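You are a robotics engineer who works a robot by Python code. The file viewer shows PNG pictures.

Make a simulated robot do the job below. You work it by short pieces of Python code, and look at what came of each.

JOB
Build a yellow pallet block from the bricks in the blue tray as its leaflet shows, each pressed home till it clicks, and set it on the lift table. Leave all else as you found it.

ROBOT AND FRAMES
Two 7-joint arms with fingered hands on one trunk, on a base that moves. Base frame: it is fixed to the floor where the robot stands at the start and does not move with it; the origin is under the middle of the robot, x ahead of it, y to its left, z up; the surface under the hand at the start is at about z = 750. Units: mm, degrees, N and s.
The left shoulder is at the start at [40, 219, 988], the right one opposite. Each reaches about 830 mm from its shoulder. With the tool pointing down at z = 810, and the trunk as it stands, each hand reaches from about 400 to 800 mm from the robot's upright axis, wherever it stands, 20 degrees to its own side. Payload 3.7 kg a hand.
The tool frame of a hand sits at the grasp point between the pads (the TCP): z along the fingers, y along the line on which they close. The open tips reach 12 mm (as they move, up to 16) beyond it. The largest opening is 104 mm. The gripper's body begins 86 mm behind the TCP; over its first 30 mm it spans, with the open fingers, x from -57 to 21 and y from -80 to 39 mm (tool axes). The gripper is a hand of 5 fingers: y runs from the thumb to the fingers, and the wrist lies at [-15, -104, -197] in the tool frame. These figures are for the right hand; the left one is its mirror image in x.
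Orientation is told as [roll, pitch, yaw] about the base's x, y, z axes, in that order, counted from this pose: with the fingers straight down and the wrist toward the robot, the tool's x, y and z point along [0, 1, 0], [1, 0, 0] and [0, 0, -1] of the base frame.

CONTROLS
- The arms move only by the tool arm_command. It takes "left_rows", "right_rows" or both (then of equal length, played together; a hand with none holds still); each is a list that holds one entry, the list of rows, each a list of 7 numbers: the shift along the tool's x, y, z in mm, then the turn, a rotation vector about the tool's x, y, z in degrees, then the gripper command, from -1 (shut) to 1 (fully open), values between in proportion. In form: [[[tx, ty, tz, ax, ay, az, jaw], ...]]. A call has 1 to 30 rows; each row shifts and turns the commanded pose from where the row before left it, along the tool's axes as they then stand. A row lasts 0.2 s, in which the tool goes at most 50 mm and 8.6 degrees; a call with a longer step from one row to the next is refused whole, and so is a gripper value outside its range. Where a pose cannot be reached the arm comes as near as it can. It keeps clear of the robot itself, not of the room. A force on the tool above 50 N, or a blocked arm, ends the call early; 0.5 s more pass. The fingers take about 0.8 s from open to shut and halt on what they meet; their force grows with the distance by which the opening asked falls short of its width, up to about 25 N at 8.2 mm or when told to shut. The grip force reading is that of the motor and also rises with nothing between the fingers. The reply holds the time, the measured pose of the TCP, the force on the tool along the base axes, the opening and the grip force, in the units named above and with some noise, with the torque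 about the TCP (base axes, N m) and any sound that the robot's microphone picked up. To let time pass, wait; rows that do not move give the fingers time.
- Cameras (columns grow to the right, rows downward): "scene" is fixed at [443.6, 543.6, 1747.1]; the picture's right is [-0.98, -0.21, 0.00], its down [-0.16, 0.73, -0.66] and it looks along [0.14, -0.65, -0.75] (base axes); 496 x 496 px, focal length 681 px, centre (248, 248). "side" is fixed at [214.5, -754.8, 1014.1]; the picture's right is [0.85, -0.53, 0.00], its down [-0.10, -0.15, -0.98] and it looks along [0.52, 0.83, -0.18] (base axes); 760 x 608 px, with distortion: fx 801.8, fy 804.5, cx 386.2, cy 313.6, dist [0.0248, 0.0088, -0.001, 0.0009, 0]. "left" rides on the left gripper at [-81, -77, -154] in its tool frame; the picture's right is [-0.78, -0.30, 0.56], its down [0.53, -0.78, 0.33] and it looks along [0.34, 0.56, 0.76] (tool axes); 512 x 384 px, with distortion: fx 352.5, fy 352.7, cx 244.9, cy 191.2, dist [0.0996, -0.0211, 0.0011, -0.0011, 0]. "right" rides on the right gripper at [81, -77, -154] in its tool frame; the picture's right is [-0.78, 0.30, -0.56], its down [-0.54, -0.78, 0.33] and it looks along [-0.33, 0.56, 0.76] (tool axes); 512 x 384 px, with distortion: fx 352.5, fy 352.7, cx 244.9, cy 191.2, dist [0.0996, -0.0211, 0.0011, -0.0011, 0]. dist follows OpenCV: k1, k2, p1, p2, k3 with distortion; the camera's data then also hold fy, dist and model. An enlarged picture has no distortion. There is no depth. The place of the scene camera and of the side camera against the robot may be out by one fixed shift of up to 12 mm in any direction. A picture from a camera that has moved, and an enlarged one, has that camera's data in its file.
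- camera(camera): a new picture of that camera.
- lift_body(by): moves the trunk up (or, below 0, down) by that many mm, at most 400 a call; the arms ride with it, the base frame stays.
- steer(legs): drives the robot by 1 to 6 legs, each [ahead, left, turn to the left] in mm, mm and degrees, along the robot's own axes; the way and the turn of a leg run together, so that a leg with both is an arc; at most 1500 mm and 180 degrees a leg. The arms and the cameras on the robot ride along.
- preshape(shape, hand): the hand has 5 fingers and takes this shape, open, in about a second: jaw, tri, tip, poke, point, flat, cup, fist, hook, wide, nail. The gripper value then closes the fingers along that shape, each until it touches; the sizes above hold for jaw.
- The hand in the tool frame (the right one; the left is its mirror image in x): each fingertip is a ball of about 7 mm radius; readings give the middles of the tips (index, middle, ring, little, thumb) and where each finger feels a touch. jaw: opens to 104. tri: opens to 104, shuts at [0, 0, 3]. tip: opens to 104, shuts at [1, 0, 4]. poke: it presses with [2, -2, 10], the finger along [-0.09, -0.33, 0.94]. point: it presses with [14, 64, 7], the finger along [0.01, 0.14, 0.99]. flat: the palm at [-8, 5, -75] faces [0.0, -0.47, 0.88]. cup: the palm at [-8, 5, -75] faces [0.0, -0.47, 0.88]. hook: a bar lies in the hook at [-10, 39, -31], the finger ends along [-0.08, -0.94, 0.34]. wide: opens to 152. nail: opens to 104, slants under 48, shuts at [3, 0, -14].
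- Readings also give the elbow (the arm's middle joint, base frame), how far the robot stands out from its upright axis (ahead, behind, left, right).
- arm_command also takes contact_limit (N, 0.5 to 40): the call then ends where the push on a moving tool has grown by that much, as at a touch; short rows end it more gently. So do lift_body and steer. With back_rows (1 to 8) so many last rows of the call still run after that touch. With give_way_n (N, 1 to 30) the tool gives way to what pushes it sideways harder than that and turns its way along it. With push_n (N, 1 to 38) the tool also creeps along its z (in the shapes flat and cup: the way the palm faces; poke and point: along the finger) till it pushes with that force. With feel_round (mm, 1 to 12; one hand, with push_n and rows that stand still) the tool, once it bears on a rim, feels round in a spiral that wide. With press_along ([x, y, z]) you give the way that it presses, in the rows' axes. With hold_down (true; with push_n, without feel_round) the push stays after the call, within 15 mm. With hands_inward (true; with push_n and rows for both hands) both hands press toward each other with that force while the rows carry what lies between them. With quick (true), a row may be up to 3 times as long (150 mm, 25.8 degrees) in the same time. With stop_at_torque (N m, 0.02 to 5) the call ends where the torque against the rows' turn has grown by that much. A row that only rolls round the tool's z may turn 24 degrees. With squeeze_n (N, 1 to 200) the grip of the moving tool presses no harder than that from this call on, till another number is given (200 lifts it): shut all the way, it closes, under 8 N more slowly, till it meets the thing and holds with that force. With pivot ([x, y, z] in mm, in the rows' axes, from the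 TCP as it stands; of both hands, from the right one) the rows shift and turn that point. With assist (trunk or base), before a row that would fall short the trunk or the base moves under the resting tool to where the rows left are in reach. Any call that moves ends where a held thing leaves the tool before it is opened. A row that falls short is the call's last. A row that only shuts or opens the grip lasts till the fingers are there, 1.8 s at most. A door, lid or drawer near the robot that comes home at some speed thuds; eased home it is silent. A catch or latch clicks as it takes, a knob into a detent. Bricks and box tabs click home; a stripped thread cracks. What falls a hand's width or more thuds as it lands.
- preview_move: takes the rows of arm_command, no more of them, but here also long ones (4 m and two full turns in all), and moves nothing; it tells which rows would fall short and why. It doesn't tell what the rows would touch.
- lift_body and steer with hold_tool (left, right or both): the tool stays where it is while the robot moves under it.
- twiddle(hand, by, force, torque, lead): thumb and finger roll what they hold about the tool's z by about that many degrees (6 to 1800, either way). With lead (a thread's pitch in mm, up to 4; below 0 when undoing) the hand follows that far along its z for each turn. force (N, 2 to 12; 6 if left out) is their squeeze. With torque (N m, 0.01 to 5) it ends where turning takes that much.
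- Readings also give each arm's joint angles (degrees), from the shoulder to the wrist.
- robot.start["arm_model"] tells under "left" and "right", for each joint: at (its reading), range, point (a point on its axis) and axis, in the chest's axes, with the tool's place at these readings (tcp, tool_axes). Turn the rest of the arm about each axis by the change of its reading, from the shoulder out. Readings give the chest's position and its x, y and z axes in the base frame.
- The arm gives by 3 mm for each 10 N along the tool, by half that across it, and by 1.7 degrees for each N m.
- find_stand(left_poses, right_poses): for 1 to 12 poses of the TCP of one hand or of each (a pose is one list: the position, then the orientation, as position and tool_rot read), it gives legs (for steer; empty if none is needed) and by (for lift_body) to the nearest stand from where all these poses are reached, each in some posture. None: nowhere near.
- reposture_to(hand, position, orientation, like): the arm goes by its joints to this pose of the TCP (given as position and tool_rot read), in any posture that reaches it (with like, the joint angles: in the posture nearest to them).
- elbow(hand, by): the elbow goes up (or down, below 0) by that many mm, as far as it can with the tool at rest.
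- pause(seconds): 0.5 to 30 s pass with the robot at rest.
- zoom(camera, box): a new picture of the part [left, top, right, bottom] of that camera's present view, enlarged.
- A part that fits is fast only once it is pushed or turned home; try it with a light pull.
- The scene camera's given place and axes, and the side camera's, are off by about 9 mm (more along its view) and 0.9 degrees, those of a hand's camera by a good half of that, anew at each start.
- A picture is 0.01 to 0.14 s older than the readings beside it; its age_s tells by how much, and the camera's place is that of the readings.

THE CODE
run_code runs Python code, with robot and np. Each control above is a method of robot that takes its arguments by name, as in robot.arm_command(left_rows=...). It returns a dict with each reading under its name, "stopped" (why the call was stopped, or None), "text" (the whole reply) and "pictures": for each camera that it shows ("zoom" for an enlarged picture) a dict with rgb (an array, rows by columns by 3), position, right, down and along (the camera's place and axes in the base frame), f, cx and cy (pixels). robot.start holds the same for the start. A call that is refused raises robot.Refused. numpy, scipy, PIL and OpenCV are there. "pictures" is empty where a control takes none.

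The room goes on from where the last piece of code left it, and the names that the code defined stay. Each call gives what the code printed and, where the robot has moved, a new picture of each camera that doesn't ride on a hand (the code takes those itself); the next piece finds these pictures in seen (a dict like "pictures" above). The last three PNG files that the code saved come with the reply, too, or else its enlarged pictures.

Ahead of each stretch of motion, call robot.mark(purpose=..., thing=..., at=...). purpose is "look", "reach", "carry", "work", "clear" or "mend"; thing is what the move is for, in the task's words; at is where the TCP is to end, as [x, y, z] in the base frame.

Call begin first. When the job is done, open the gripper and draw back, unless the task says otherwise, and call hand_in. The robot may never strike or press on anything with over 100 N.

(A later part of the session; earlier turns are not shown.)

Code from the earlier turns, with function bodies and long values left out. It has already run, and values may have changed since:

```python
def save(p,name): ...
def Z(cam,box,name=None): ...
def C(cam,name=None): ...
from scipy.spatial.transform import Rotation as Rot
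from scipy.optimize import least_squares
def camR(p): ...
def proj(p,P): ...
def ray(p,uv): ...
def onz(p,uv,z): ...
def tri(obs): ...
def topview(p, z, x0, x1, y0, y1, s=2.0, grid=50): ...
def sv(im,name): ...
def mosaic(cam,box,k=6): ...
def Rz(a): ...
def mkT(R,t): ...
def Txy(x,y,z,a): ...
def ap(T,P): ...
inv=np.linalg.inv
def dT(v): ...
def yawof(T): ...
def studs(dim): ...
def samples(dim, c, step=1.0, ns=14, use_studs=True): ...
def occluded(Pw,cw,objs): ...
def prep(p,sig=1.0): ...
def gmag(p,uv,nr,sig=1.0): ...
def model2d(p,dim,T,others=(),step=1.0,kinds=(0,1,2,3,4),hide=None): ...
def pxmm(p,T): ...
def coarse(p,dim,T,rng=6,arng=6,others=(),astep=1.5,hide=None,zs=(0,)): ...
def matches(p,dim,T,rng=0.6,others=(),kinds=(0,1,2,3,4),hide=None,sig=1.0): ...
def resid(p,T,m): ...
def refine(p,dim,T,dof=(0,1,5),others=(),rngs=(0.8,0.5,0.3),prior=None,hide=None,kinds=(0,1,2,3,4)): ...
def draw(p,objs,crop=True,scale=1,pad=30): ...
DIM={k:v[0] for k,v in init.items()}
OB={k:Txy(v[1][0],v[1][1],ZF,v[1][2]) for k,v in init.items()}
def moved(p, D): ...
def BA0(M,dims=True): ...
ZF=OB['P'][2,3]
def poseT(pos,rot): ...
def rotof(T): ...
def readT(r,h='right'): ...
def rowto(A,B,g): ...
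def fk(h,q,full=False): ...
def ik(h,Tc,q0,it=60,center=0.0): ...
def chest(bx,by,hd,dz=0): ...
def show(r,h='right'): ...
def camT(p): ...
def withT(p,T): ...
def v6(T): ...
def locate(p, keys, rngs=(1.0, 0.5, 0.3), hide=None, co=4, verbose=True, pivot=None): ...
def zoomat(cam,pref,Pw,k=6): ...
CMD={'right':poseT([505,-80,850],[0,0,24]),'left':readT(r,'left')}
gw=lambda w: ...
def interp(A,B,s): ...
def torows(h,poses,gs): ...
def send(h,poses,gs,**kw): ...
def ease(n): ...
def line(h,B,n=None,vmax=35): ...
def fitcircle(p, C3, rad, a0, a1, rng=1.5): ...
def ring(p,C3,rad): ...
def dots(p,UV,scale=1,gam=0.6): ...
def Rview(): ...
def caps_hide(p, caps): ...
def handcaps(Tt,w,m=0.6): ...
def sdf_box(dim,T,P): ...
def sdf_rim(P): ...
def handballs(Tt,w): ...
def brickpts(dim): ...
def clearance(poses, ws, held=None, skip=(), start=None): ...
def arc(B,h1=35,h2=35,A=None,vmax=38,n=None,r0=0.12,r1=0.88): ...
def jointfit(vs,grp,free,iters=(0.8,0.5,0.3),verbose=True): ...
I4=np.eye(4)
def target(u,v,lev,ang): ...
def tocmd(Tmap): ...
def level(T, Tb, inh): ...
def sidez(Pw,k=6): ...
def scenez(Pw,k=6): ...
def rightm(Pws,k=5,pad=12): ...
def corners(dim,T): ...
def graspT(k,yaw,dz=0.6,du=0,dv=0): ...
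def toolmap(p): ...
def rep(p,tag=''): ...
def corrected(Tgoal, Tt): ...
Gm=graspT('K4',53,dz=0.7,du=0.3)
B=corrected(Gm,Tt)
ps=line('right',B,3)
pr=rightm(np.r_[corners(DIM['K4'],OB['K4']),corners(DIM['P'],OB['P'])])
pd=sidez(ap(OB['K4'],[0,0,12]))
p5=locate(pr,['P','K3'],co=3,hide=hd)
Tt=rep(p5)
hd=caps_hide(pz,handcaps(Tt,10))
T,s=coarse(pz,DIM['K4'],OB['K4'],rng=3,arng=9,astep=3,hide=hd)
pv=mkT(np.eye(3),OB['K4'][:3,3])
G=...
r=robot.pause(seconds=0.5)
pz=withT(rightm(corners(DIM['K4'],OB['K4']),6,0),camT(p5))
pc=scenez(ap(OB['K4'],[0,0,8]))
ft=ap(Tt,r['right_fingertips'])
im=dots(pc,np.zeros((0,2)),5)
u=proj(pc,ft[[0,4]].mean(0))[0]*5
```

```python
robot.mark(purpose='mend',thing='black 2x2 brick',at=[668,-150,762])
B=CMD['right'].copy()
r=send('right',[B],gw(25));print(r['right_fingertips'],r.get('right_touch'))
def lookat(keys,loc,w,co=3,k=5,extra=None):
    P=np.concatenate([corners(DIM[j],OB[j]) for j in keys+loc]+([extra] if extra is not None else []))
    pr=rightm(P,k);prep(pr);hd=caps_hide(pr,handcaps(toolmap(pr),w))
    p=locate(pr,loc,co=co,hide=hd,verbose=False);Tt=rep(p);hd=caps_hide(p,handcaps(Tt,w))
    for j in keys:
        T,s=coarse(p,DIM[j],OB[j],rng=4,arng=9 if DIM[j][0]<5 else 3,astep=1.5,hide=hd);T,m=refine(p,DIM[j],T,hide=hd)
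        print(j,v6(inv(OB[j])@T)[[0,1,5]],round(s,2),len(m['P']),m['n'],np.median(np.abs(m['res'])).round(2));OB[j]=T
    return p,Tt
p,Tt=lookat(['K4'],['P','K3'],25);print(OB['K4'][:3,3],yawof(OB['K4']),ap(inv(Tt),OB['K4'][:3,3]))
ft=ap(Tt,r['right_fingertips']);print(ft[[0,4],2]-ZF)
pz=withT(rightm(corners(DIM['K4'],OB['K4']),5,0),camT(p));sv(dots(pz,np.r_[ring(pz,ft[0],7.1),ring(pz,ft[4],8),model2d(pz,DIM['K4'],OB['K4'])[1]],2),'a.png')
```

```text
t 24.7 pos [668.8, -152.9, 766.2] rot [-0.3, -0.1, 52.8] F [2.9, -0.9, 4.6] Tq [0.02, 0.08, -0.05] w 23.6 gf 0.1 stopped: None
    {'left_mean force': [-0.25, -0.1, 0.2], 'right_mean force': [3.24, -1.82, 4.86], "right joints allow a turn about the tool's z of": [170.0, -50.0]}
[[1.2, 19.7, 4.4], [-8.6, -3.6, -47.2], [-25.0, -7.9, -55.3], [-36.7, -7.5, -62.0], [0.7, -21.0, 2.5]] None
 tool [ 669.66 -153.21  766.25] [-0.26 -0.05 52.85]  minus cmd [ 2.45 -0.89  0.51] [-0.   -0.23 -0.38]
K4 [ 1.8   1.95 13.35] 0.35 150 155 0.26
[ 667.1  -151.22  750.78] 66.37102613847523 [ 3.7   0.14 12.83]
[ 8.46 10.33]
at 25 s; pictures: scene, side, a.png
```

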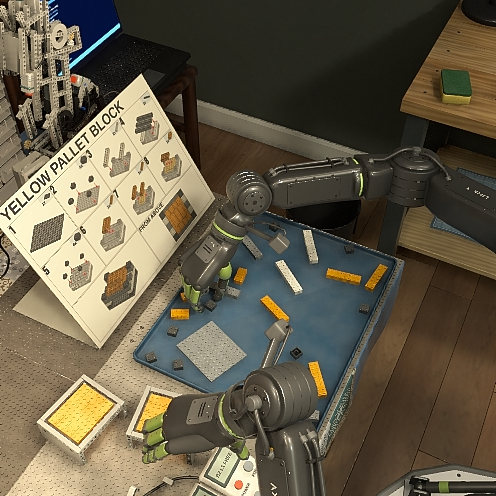

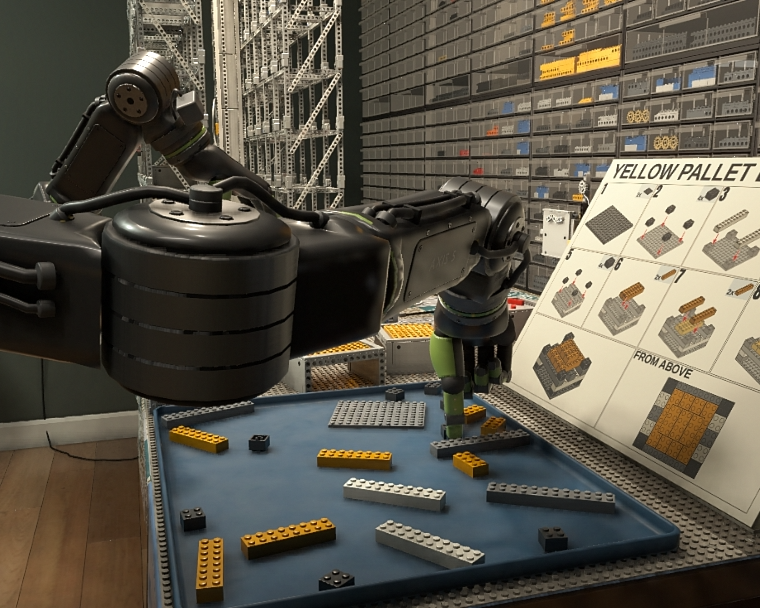

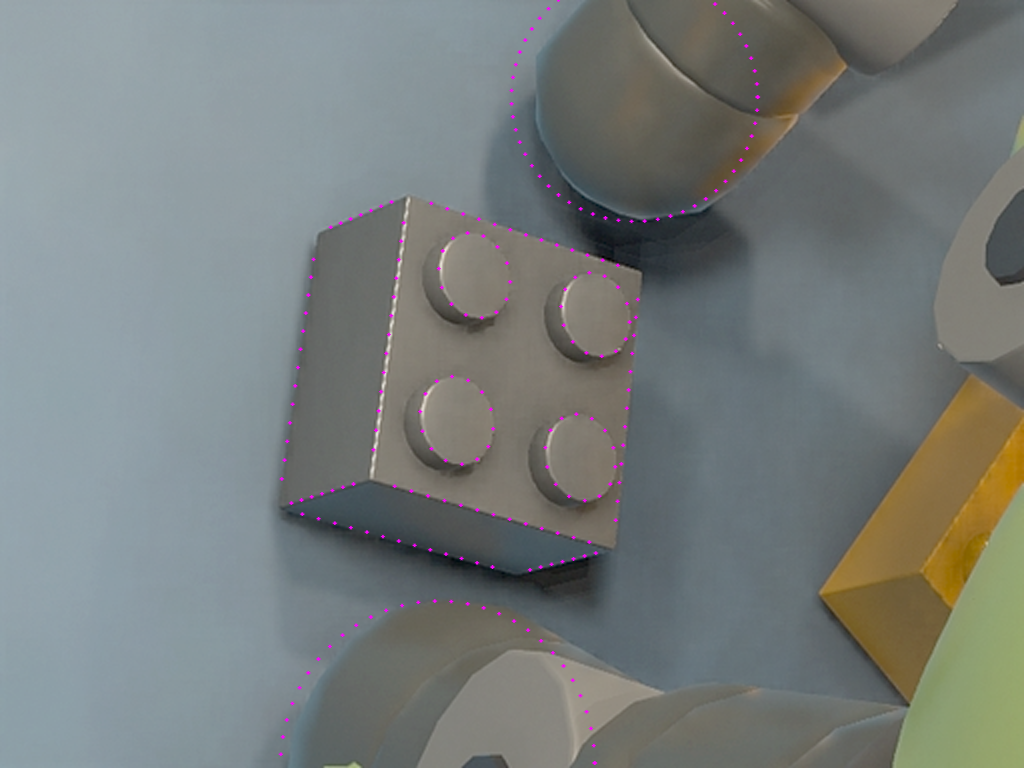

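```python
Gm=graspT('K4',66,dz=5.0,du=0.3);B=tocmd(Gm)
A=CMD['right'];A1=Txy(0,0,3,0)@A
r=send('right',[A1,interp(A1,B,0.5),B,B,B],gw(24));print(r['right_fingertips'],r.get('right_touch'))
p,Tt=lookat(['K4'],['P','K3'],25);print(OB['K4'][:3,3],yawof(OB['K4']),ap(inv(Tt),OB['K4'][:3,3]))
pd=sidez(ap(OB['K4'],[0,0,12]));pc=scenez(ap(OB['K4'],[0,0,8]));save(pd,'a.png');sv(dots(pc,np.zeros((0,2)),2),'b.png')
```

```text
t 25.9 pos [666.7, -150.0, 768.5] rot [0.0, 0.0, 66.6] F [-0.7, 1.0, 0.7] Tq [0.03, -0.02, -0.02] w 22.0 gf 0.0 stopped: None
    {'left_mean force': [0.21, -0.32, 0.08], 'right_mean force': [0.14, 0.29, 0.34], "right joints allow a turn about the tool's z of": [180.0, -30.0]}
[[-0.1, 18.8, 4.0], [-8.6, -3.6, -47.2], [-25.0, -7.9, -55.3], [-36.1, -8.5, -61.8], [-0.4, -20.1, 3.2]] None
 tool [ 667.31 -151.03  768.11] [-0.01 -0.09 66.66]  minus cmd [ 0.75 -0.25 -1.18] [-0.01 -0.09  0.29]
K4 [0.   0.03 0.05] 0.58 148 148 0.3
[ 667.07 -151.2   750.78] 66.42516358073922 [ 0.51 -0.09 14.72]
at 26 s; pictures: scene, side, a.png, b.png
```

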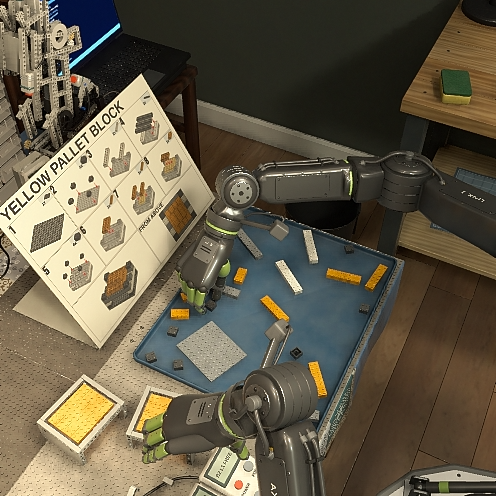

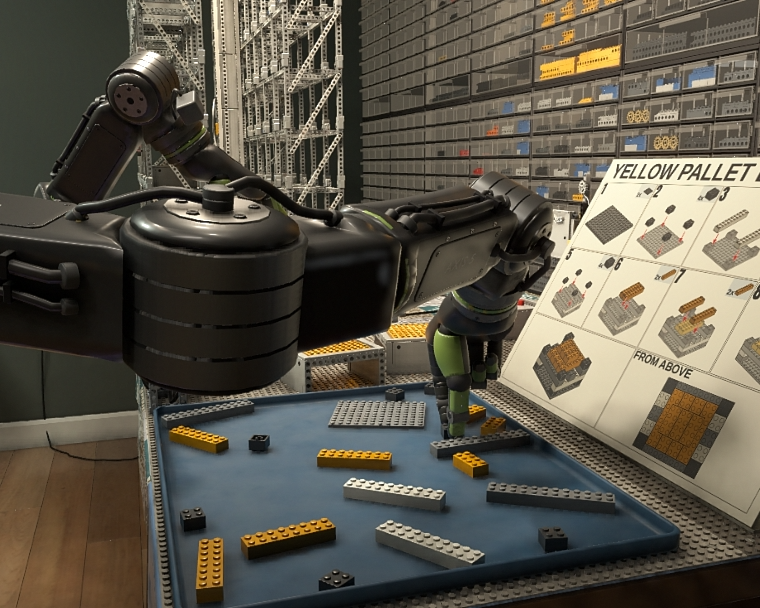

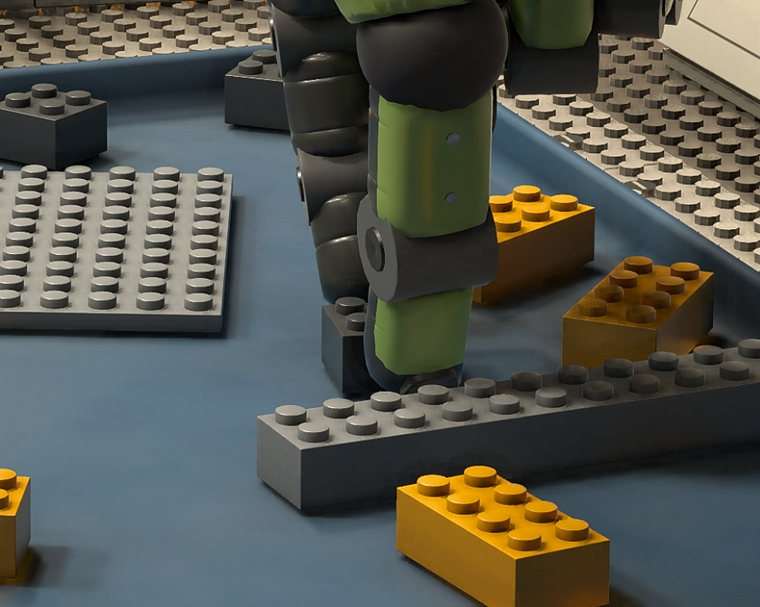

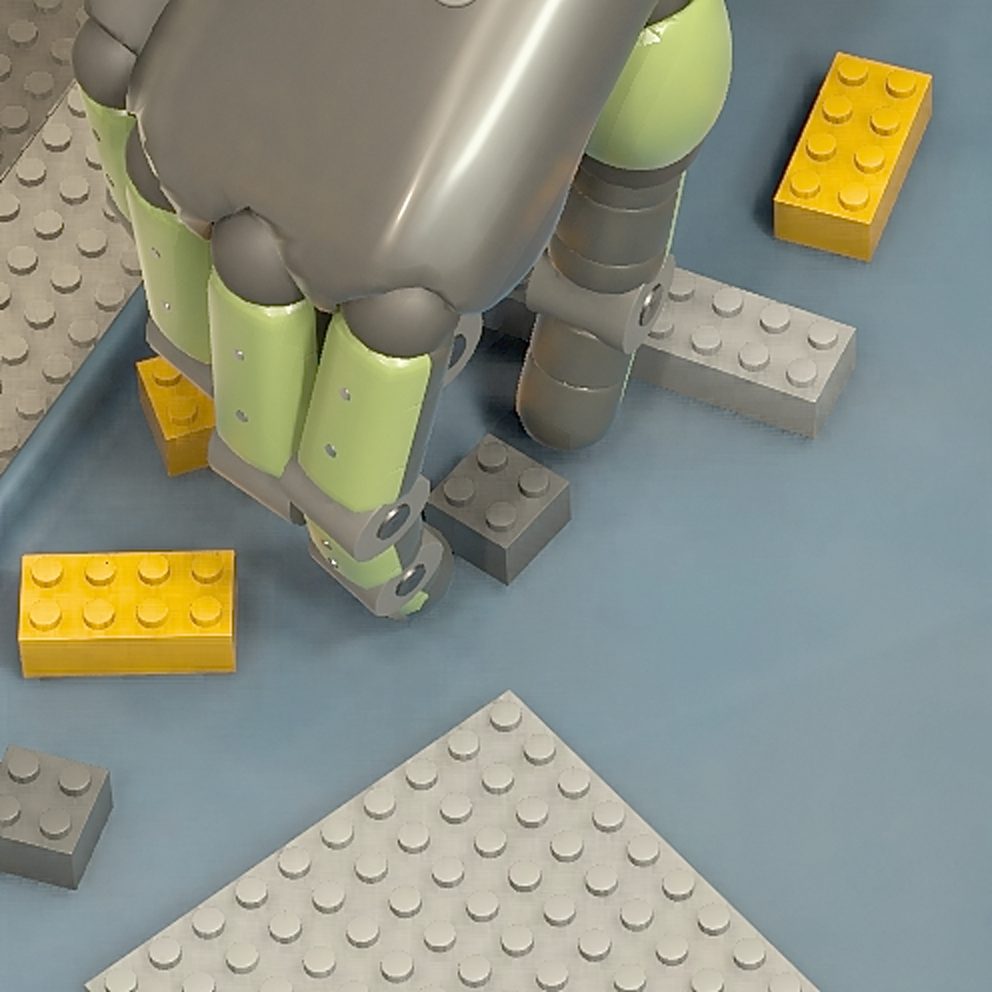

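```python
Gm=graspT('K4',66,dz=2.2,du=0.3);B=corrected(Gm,Tt)
r=send('right',[B,B,B,B,B],[gw(24),gw(12),gw(12),gw(12),gw(12)]);print(r['right_fingertips'],r.get('right_touch'))
r=robot.pause(seconds=0.5);show(r);print(r['right_fingertips'])
p,Tt=lookat(['K4'],['P','K3'],12);print(OB['K4'][:3,3],yawof(OB['K4']),ap(inv(Tt),OB['K4'][:3,3]))
ft=ap(Tt,r['right_fingertips']);print(ap(inv(OB['K4']),ft[[0,4]]))
pz=withT(rightm(corners(DIM['K4'],OB['K4']),6,0),camT(p));sv(dots(pz,np.r_[ring(pz,ft[0],7.1),ring(pz,ft[4],8)],2),'a.png')
pc=scenez(ap(OB['K4'],[0,0,8]));im=dots(pc,np.zeros((0,2)),5);u=proj(pc,ft[[0,4]].mean(0))[0]*5;sv(im[int(u[1])-450:int(u[1])+400,int(u[0])-500:int(u[0])+500],'b.png')
```

```text
t 27.6 pos [665.8, -150.6, 769.6] rot [0.0, 0.0, 65.9] F [1.8, -0.1, 5.5] Tq [0.01, -0.03, -0.09] w 12.1 gf 1.2 stopped: None
    {'left_mean force': [-0.06, 0.18, 0.05], 'right_mean force': [1.0, -0.29, 2.58], "right joints allow a turn about the tool's z of": [180.0, -40.0]}
[[0.4, 9.6, 2.6], [-7.8, -3.2, -52.2], [-23.7, -7.6, -60.1], [-37.6, -8.3, -64.7], [0.0, -11.3, 1.9]] None
t 28.1 pos [664.8, -150.3, 767.4] rot [0.1, 0.1, 66.0] F [-0.4, 0.4, 0.5] Tq [-0.01, 0.03, 0.02] w 11.1 gf 1.0 stopped: None
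    {'left_mean force': [0.08, -0.22, -0.04], 'right_mean force': [0.76, 0.1, 2.02]}
[[1.0, 12.1, 4.5], [-8.6, -2.7, -48.5], [-24.3, -7.2, -58.0], [-37.1, -8.2, -63.4], [-0.4, -12.1, 3.2]]
 tool [ 666.07 -150.86  766.62] [ 0.09  0.01 66.1 ]  minus cmd [ 0.27 -0.35 -1.06] [ 0.08 -0.08 -0.04]
K4 [0.09 0.7  3.25] 0.56 92 94 0.29
[ 666.47 -150.84  750.78] 69.6732293782057 [-0.01  0.38 13.22]
[[ 11.76   0.26   8.72]
 [-12.48   0.37  10.02]]
at 28 s; pictures: scene, side, a.png, b.png
```

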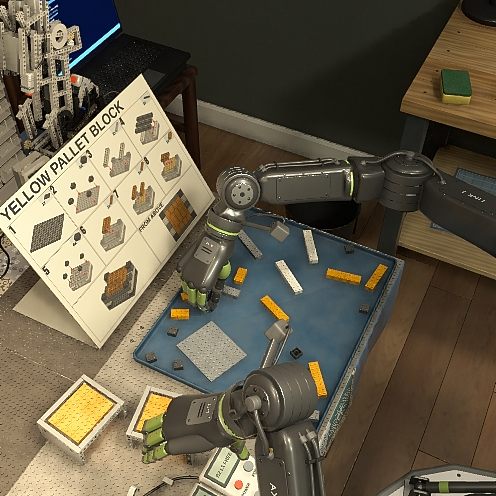

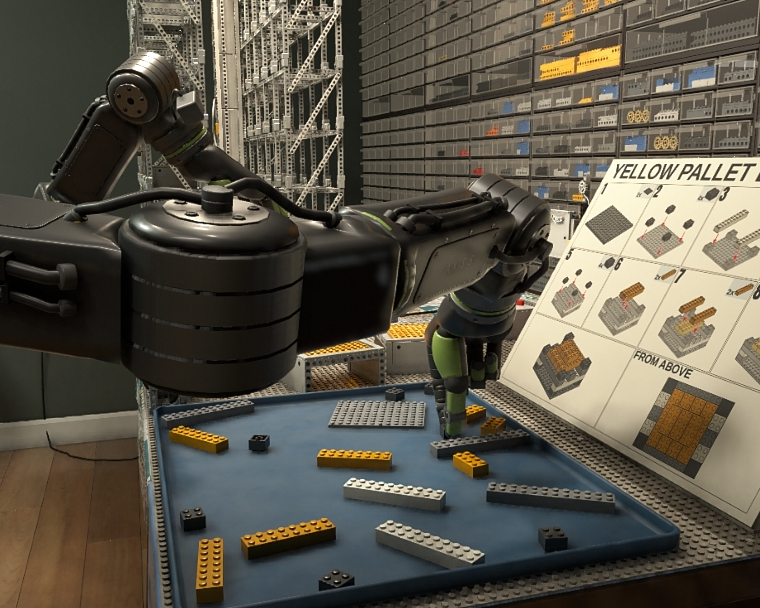

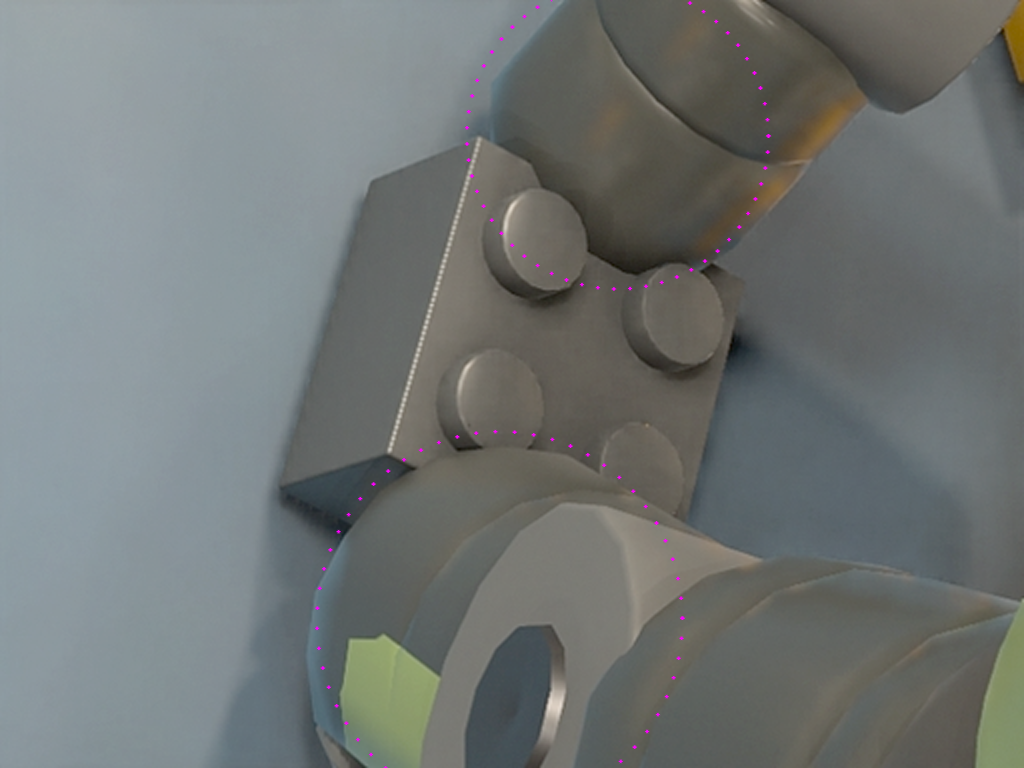

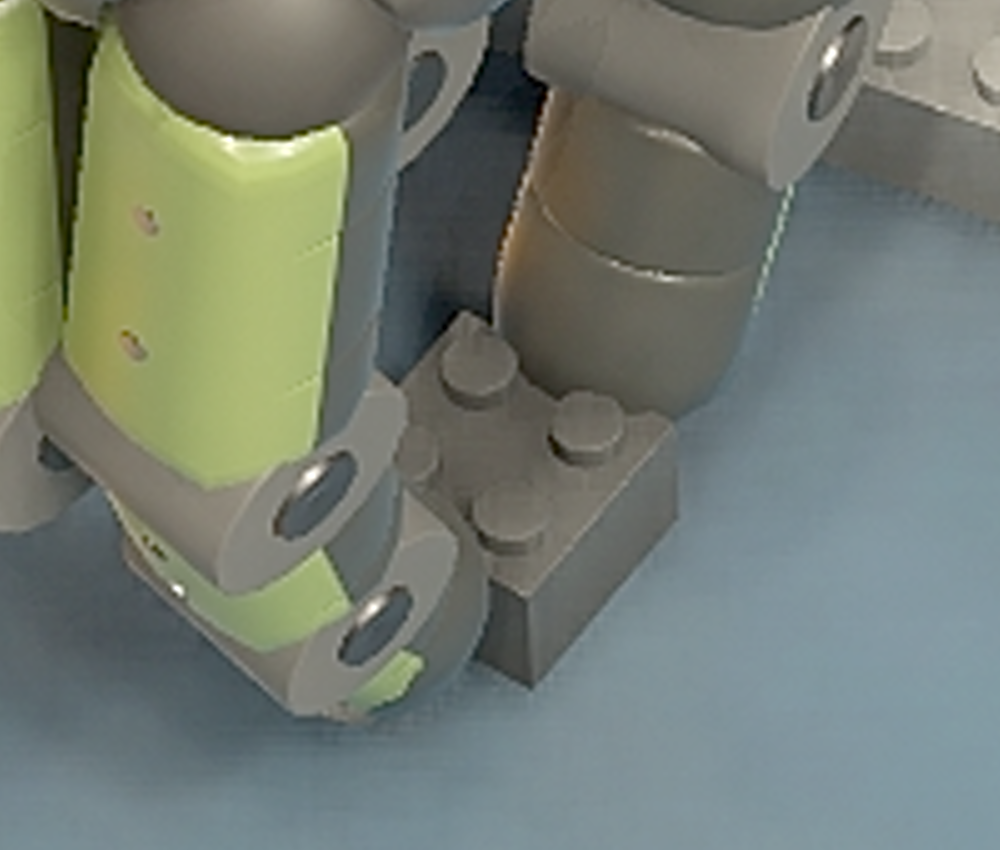

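```python
robot.mark(purpose='carry',thing='black 2x2 brick',at=[655,-110,772])
A=CMD['right']
r=send('right',[Txy(0,0,3,0)@A,Txy(0,0,7,0)@A,Txy(0,0,9,0)@A],gw(12));print(r['right_fingertips'],r.get('right_touch'))
p,Tt=lookat([],['P','K3'],12)
ft=ap(Tt,r['right_fingertips'])
pz=withT(rightm(ap(Tt,[[0,0,8]]),5,0),camT(p));sv(dots(pz,np.r_[ring(pz,ft[0],7.1),ring(pz,ft[4],8)],2),'a.png')
pc=scenez(ap(OB['K4'],[0,0,8]));im=dots(pc,np.zeros((0,2)),5);u=proj(pc,ft[[0,4]].mean(0))[0]*5;sv(im[int(u[1])-450:int(u[1])+400,int(u[0])-500:int(u[0])+500],'b.png')
pd=sidez(ap(OB['K4'],[0,0,12]));save(pd,'c.png')
```

```text
t 29.4 pos [665.0, -149.0, 775.5] rot [0.1, 0.0, 66.0] F [-0.7, -0.3, -0.6] Tq [0.0, -0.03, 0.0] w 14.1 gf 0.0 stopped: stopped in row 3 (right hand): the held thing left the tool; the commanded pose is now the measured one
    {"right joints allow a turn about the tool's z of": [180.0, -40.0], 'stopped in row 3 (right hand)': 'the held thing left the tool; the commanded pose is now the measured one'}
[[0.8, 12.7, 3.2], [-8.9, -4.4, -46.7], [-24.7, -7.2, -55.4], [-35.1, -8.5, -62.4], [0.3, -13.7, 3.0]] None
 tool [ 666.34 -150.03  774.81] [ 0.04 -0.04 66.11]  minus cmd [ 0.55  0.48 -1.86] [ 0.03 -0.13 -0.02]
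at 29 s; pictures: scene, side, a.png, b.png, c.png
```

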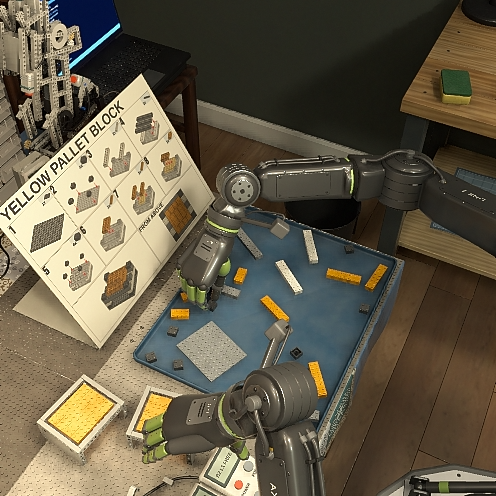

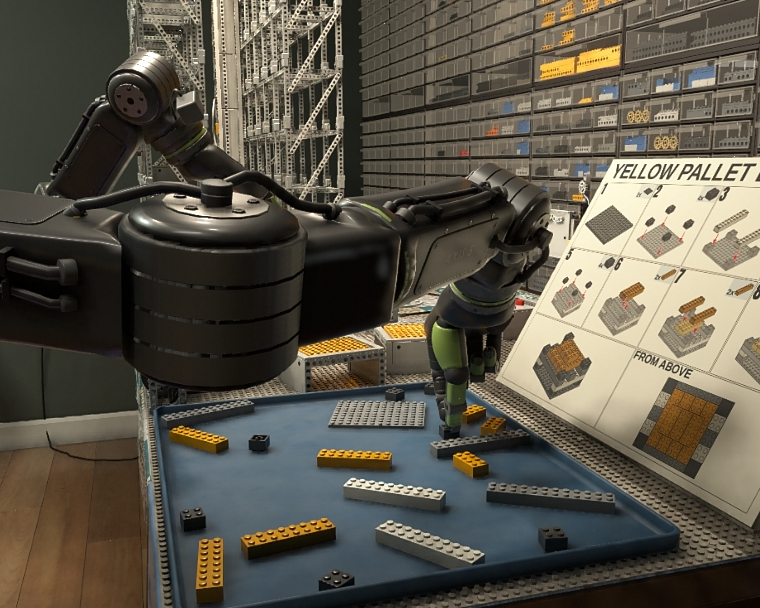

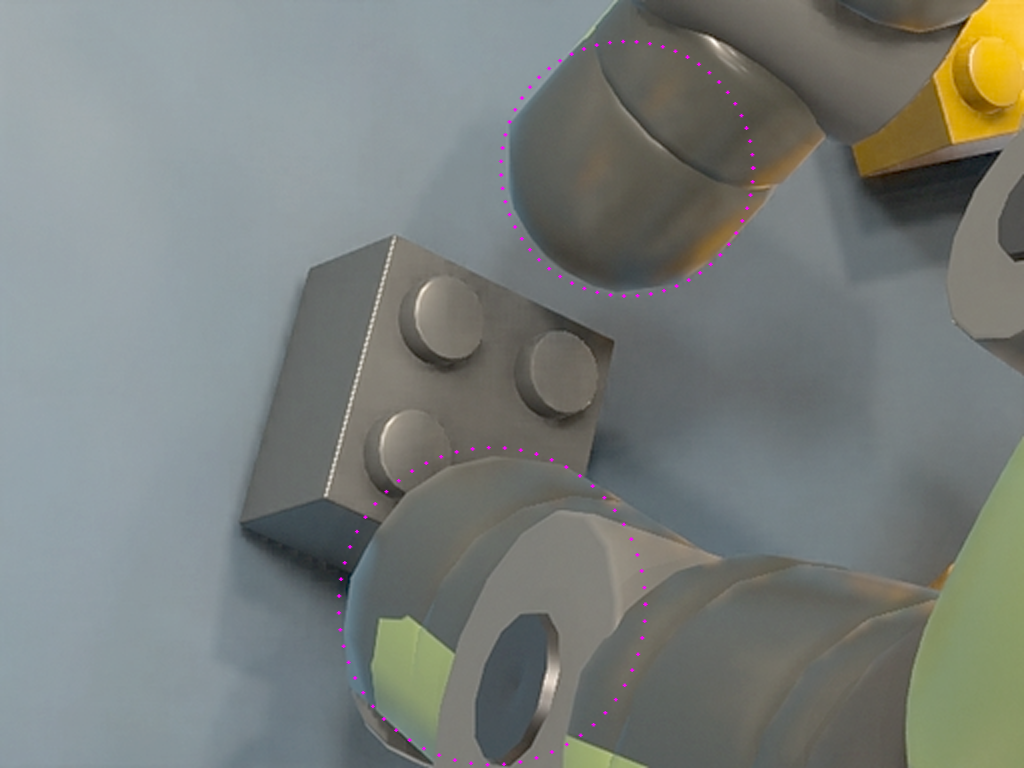

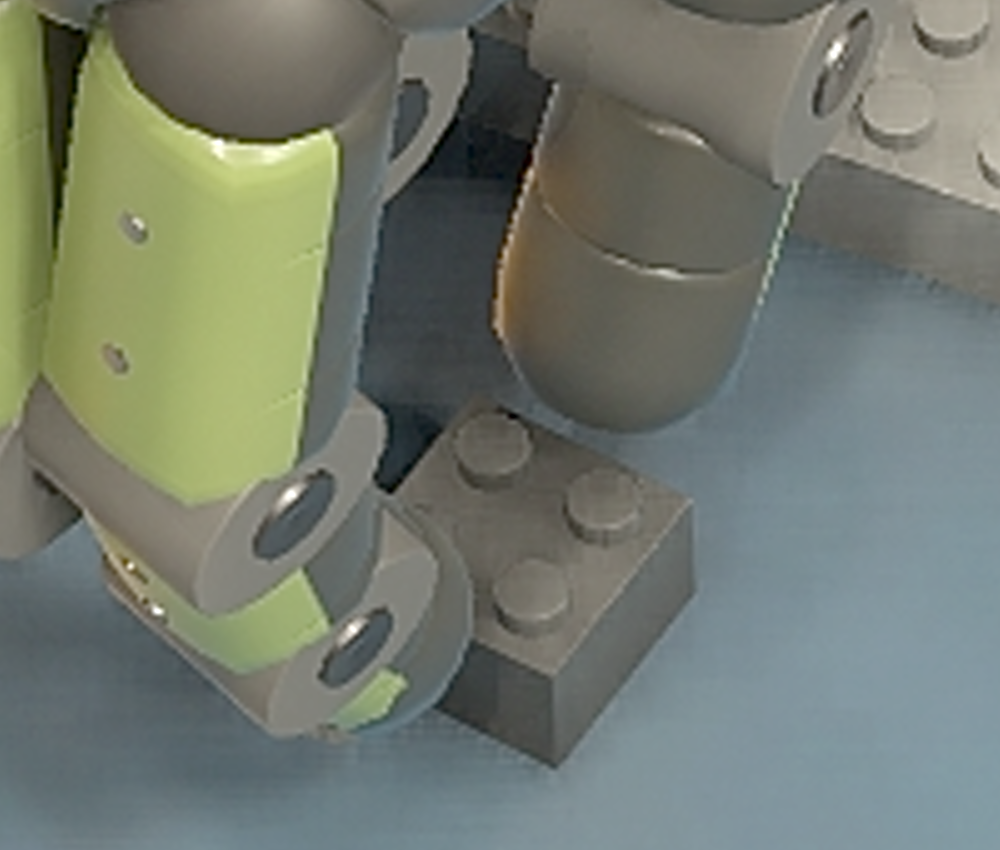

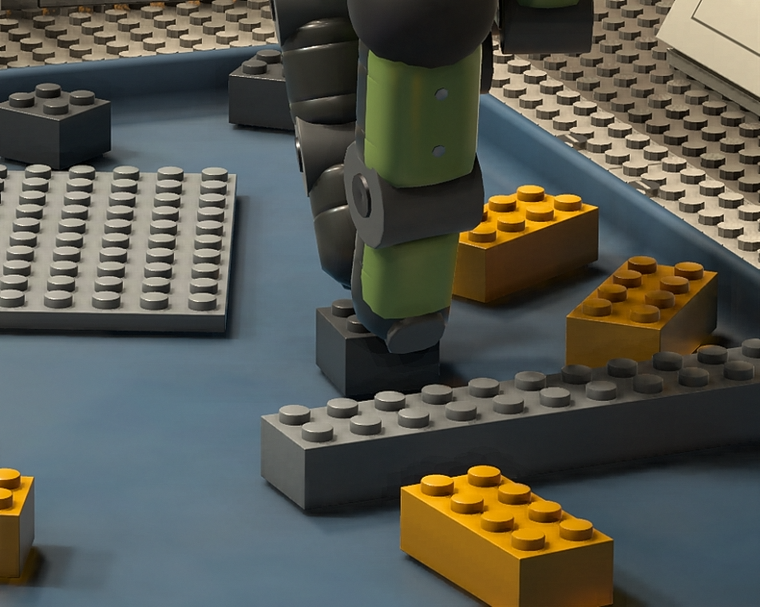

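```python
CMD['right']=poseT([665.8,-150.1,775.6],[0.05,0,66.05])
FLIP=mkT(Rot.from_euler('x',180,degrees=True).as_matrix(),[0,0,9.6])
pd=sidez([497,-82,757]);pc=scenez([497,-82,757]);prep(pd);prep(pc)
best=None
for a0 in range(0,90,10):
    T,s=coarse(pc,(2,2,9.6),Txy(497,-80,ZF+1.7,a0),rng=8,arng=4,astep=2)
    if best is None or s>best[0]:best=(s,T)
T5=best[1];print(best[0],T5[:3,3],yawof(T5))
def boxedges(T,p,h=9.6,a=7.82):
    P,Tn,K=samples((2,2,h),ap(inv(T),p['position']),use_studs=False);return P,Tn,K
def fitbox(T,ps):
    for rg in(2.5,1.5,0.8,0.4):
        Ms=[matches(p,(2,2,9.6),T,rg,kinds=(0,1,2)) for p in ps]
        f=lambda v:np.concatenate([resid(p,T@Txy(*v),m)*m['w'] for p,m in zip(ps,Ms)])
        v=least_squares(f,np.zeros(4),loss='cauchy',f_scale=0.5).x;T=T@Txy(*v)
    return T
T5=fitbox(T5,[pd,pc]);print(T5[:3,3]-[0,0,ZF],yawof(T5));OB['K5']=T5
im=dots(pd,model2d(pd,(2,2,9.6),T5,kinds=(0,1,2))[1],5,0.5);u=proj(pd,T5[:3,3])[0]*5;sv(im[int(u[1])-550:int(u[1])+350,int(u[0])-1500:int(u[0])+500],'a.png')
pe=sidez(OB['K8'][:3,3]);im=dots(pe,np.zeros((0,2)),3,0.5);u=proj(pe,OB['K8'][:3,3])[0]*3;sv(im[int(u[1])-450:int(u[1])+350,max(0,int(u[0])-500):int(u[0])+500],'b.png')
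```

```text
0.6284552989509593 [497.6  -83.64 752.48] 52.0
[497.58 -83.91   1.69] 51.683845980181744
at 29 s; pictures: a.png, b.png
```

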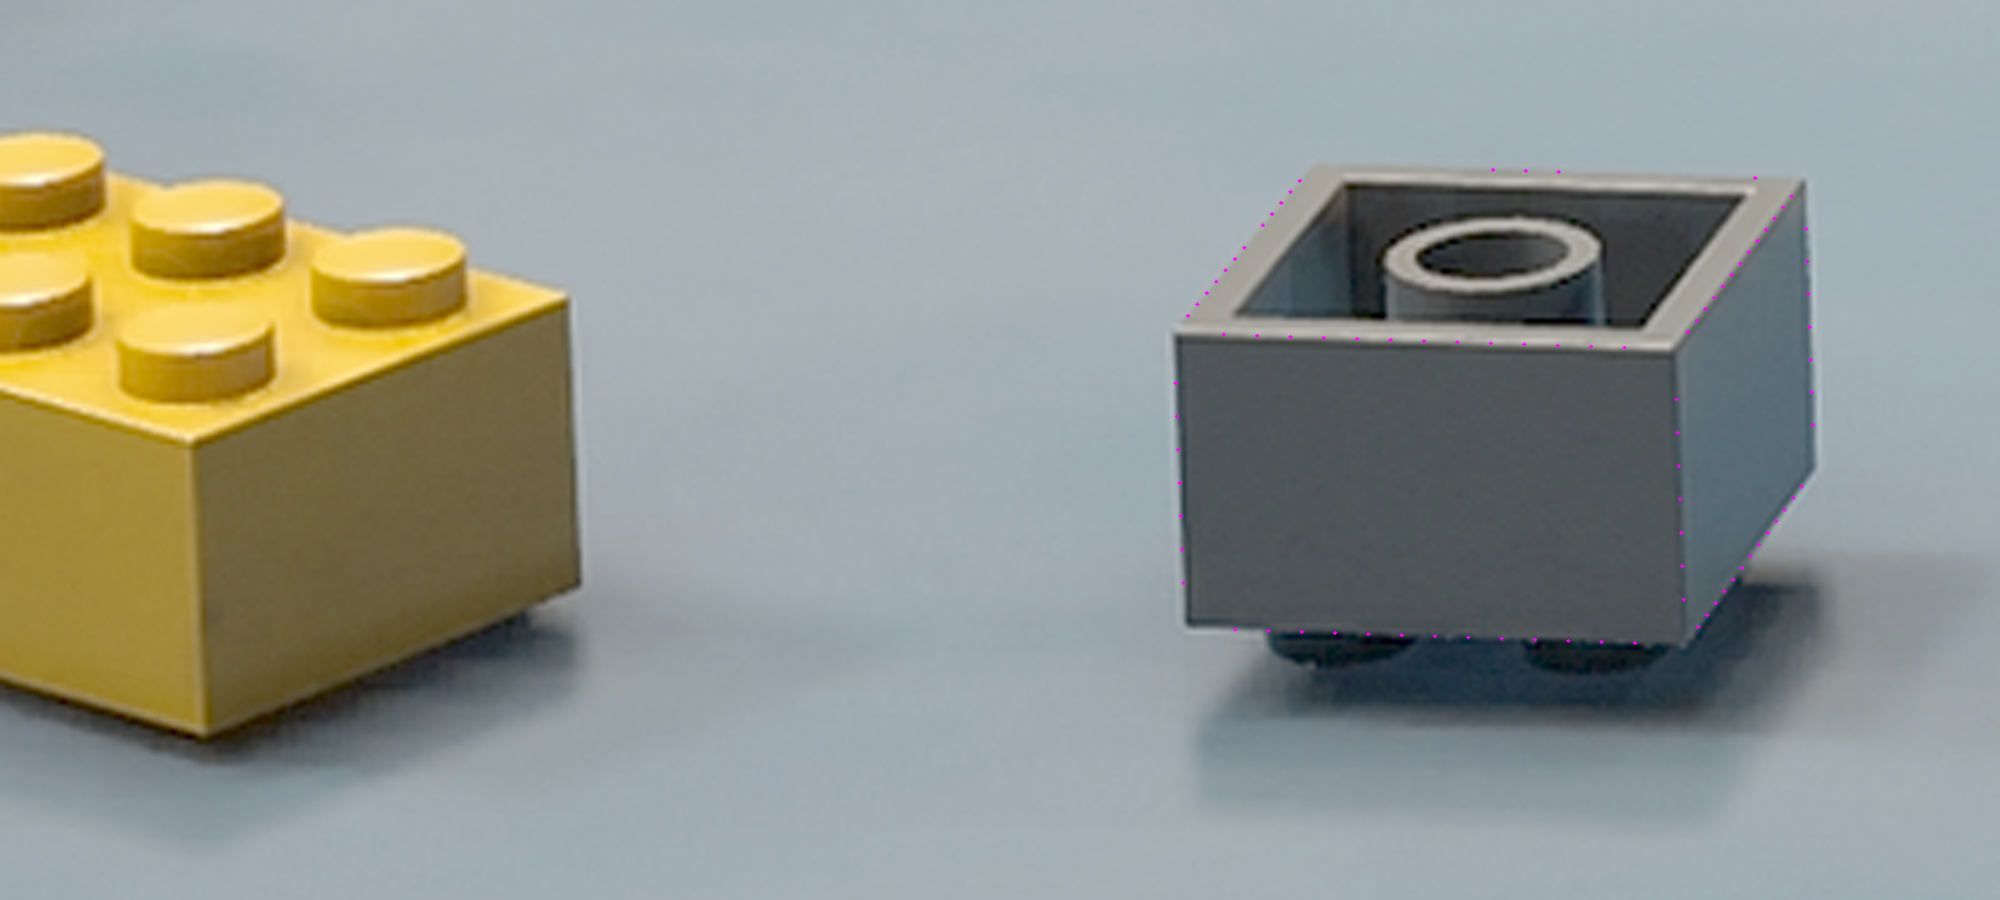

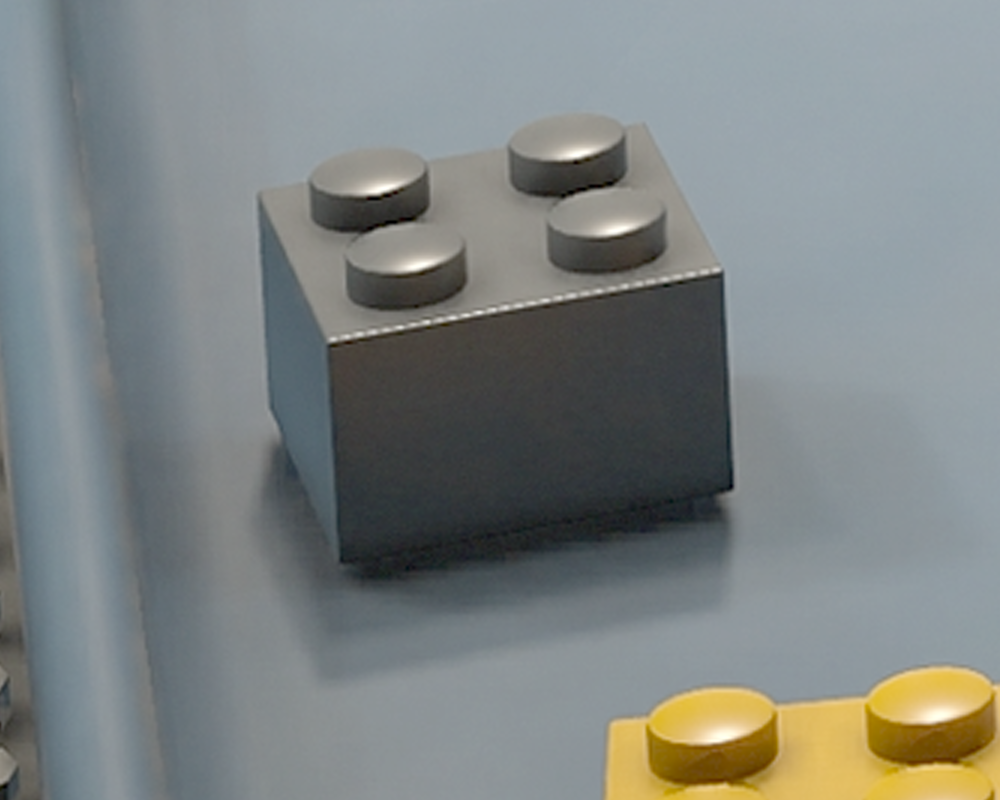

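```python
robot.mark(purpose='mend',thing='black 2x2 brick',at=[666,-150,790])
T,s=coarse(pz,DIM['K4'],OB['K4'],rng=4,arng=9,astep=1.5);OB['K4'],m=refine(pz,DIM['K4'],T);print(OB['K4'][:3,3],yawof(OB['K4']))
A=CMD['right']
r=send('right',[Txy(0,0,7,0)@A,Txy(0,0,14,0)@A],gw(20))
r=robot.preshape(shape='nail',hand='right');show(r);print(r['right_fingertips'])
B=CMD['right']
r=send('right',[B],gw(26));print(r['right_fingertips'])
p,Tt=lookat(['K4'],['P','K3'],26)
ft=ap(Tt,r['right_fingertips'])
pz=withT(rightm(ap(Tt,[[0,0,-8]]),3,0),camT(p));sv(dots(pz,np.r_[ring(pz,ft[0],7.1),ring(pz,ft[4],8)],2),'a.png')
pc=scenez(ap(Tt,[0,0,-10]));sv(dots(pc,np.zeros((0,2)),2),'b.png')
pd=sidez(ap(Tt,[0,0,0]));sv(dots(pd,np.r_[ring(pd,ft[0],7.1),ring(pd,ft[4],8)],2),'c.png')
```

```text
[ 665.79 -151.16  750.78] 71.79336022753168
t 30.0 pos [665.2, -149.2, 789.3] rot [0.0, 0.0, 65.9] F [0.1, 0.1, 0.4] Tq [0.04, -0.01, 0.05] w 20.5 gf 0.0 stopped: None
    {"right joints allow a turn about the tool's z of": [180.0, -40.0]}
t 30.9 pos [666.8, -149.3, 788.6] rot [0.1, 0.0, 66.0] F [-0.1, -0.7, 0.6] Tq [0.04, 0.04, -0.05] w 99.4 gf 0.1 stopped: None
[[-0.2, 58.0, 2.3], [-8.9, -4.4, -46.7], [-24.7, -7.2, -55.4], [-35.1, -8.5, -62.4], [-0.2, -57.4, 1.5]]
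t 33.0 pos [666.8, -149.4, 788.6] rot [0.1, 0.0, 66.0] F [-0.2, 0.3, 0.5] Tq [-0.04, -0.01, -0.02] w 24.2 gf 0.1 stopped: None
    {'left_mean force': [0.25, 0.32, -0.05], 'right_mean force': [-0.14, 0.13, 0.17], "right joints allow a turn about the tool's z of": [180.0, -40.0]}
[[1.9, 18.6, -14.1], [-8.9, -4.4, -46.7], [-24.7, -7.2, -55.4], [-35.1, -8.5, -62.4], [1.9, -21.2, -15.2]]
 tool [ 666.69 -149.34  787.93] [ 0.04 -0.04 66.1 ]  minus cmd [ 0.89  0.76 -1.67] [-0.01 -0.04  0.05]
K4 [ 0.01 -0.01  0.09] 0.63 132 134 0.21
at 33 s; pictures: scene, side, a.png, b.png, c.png
```

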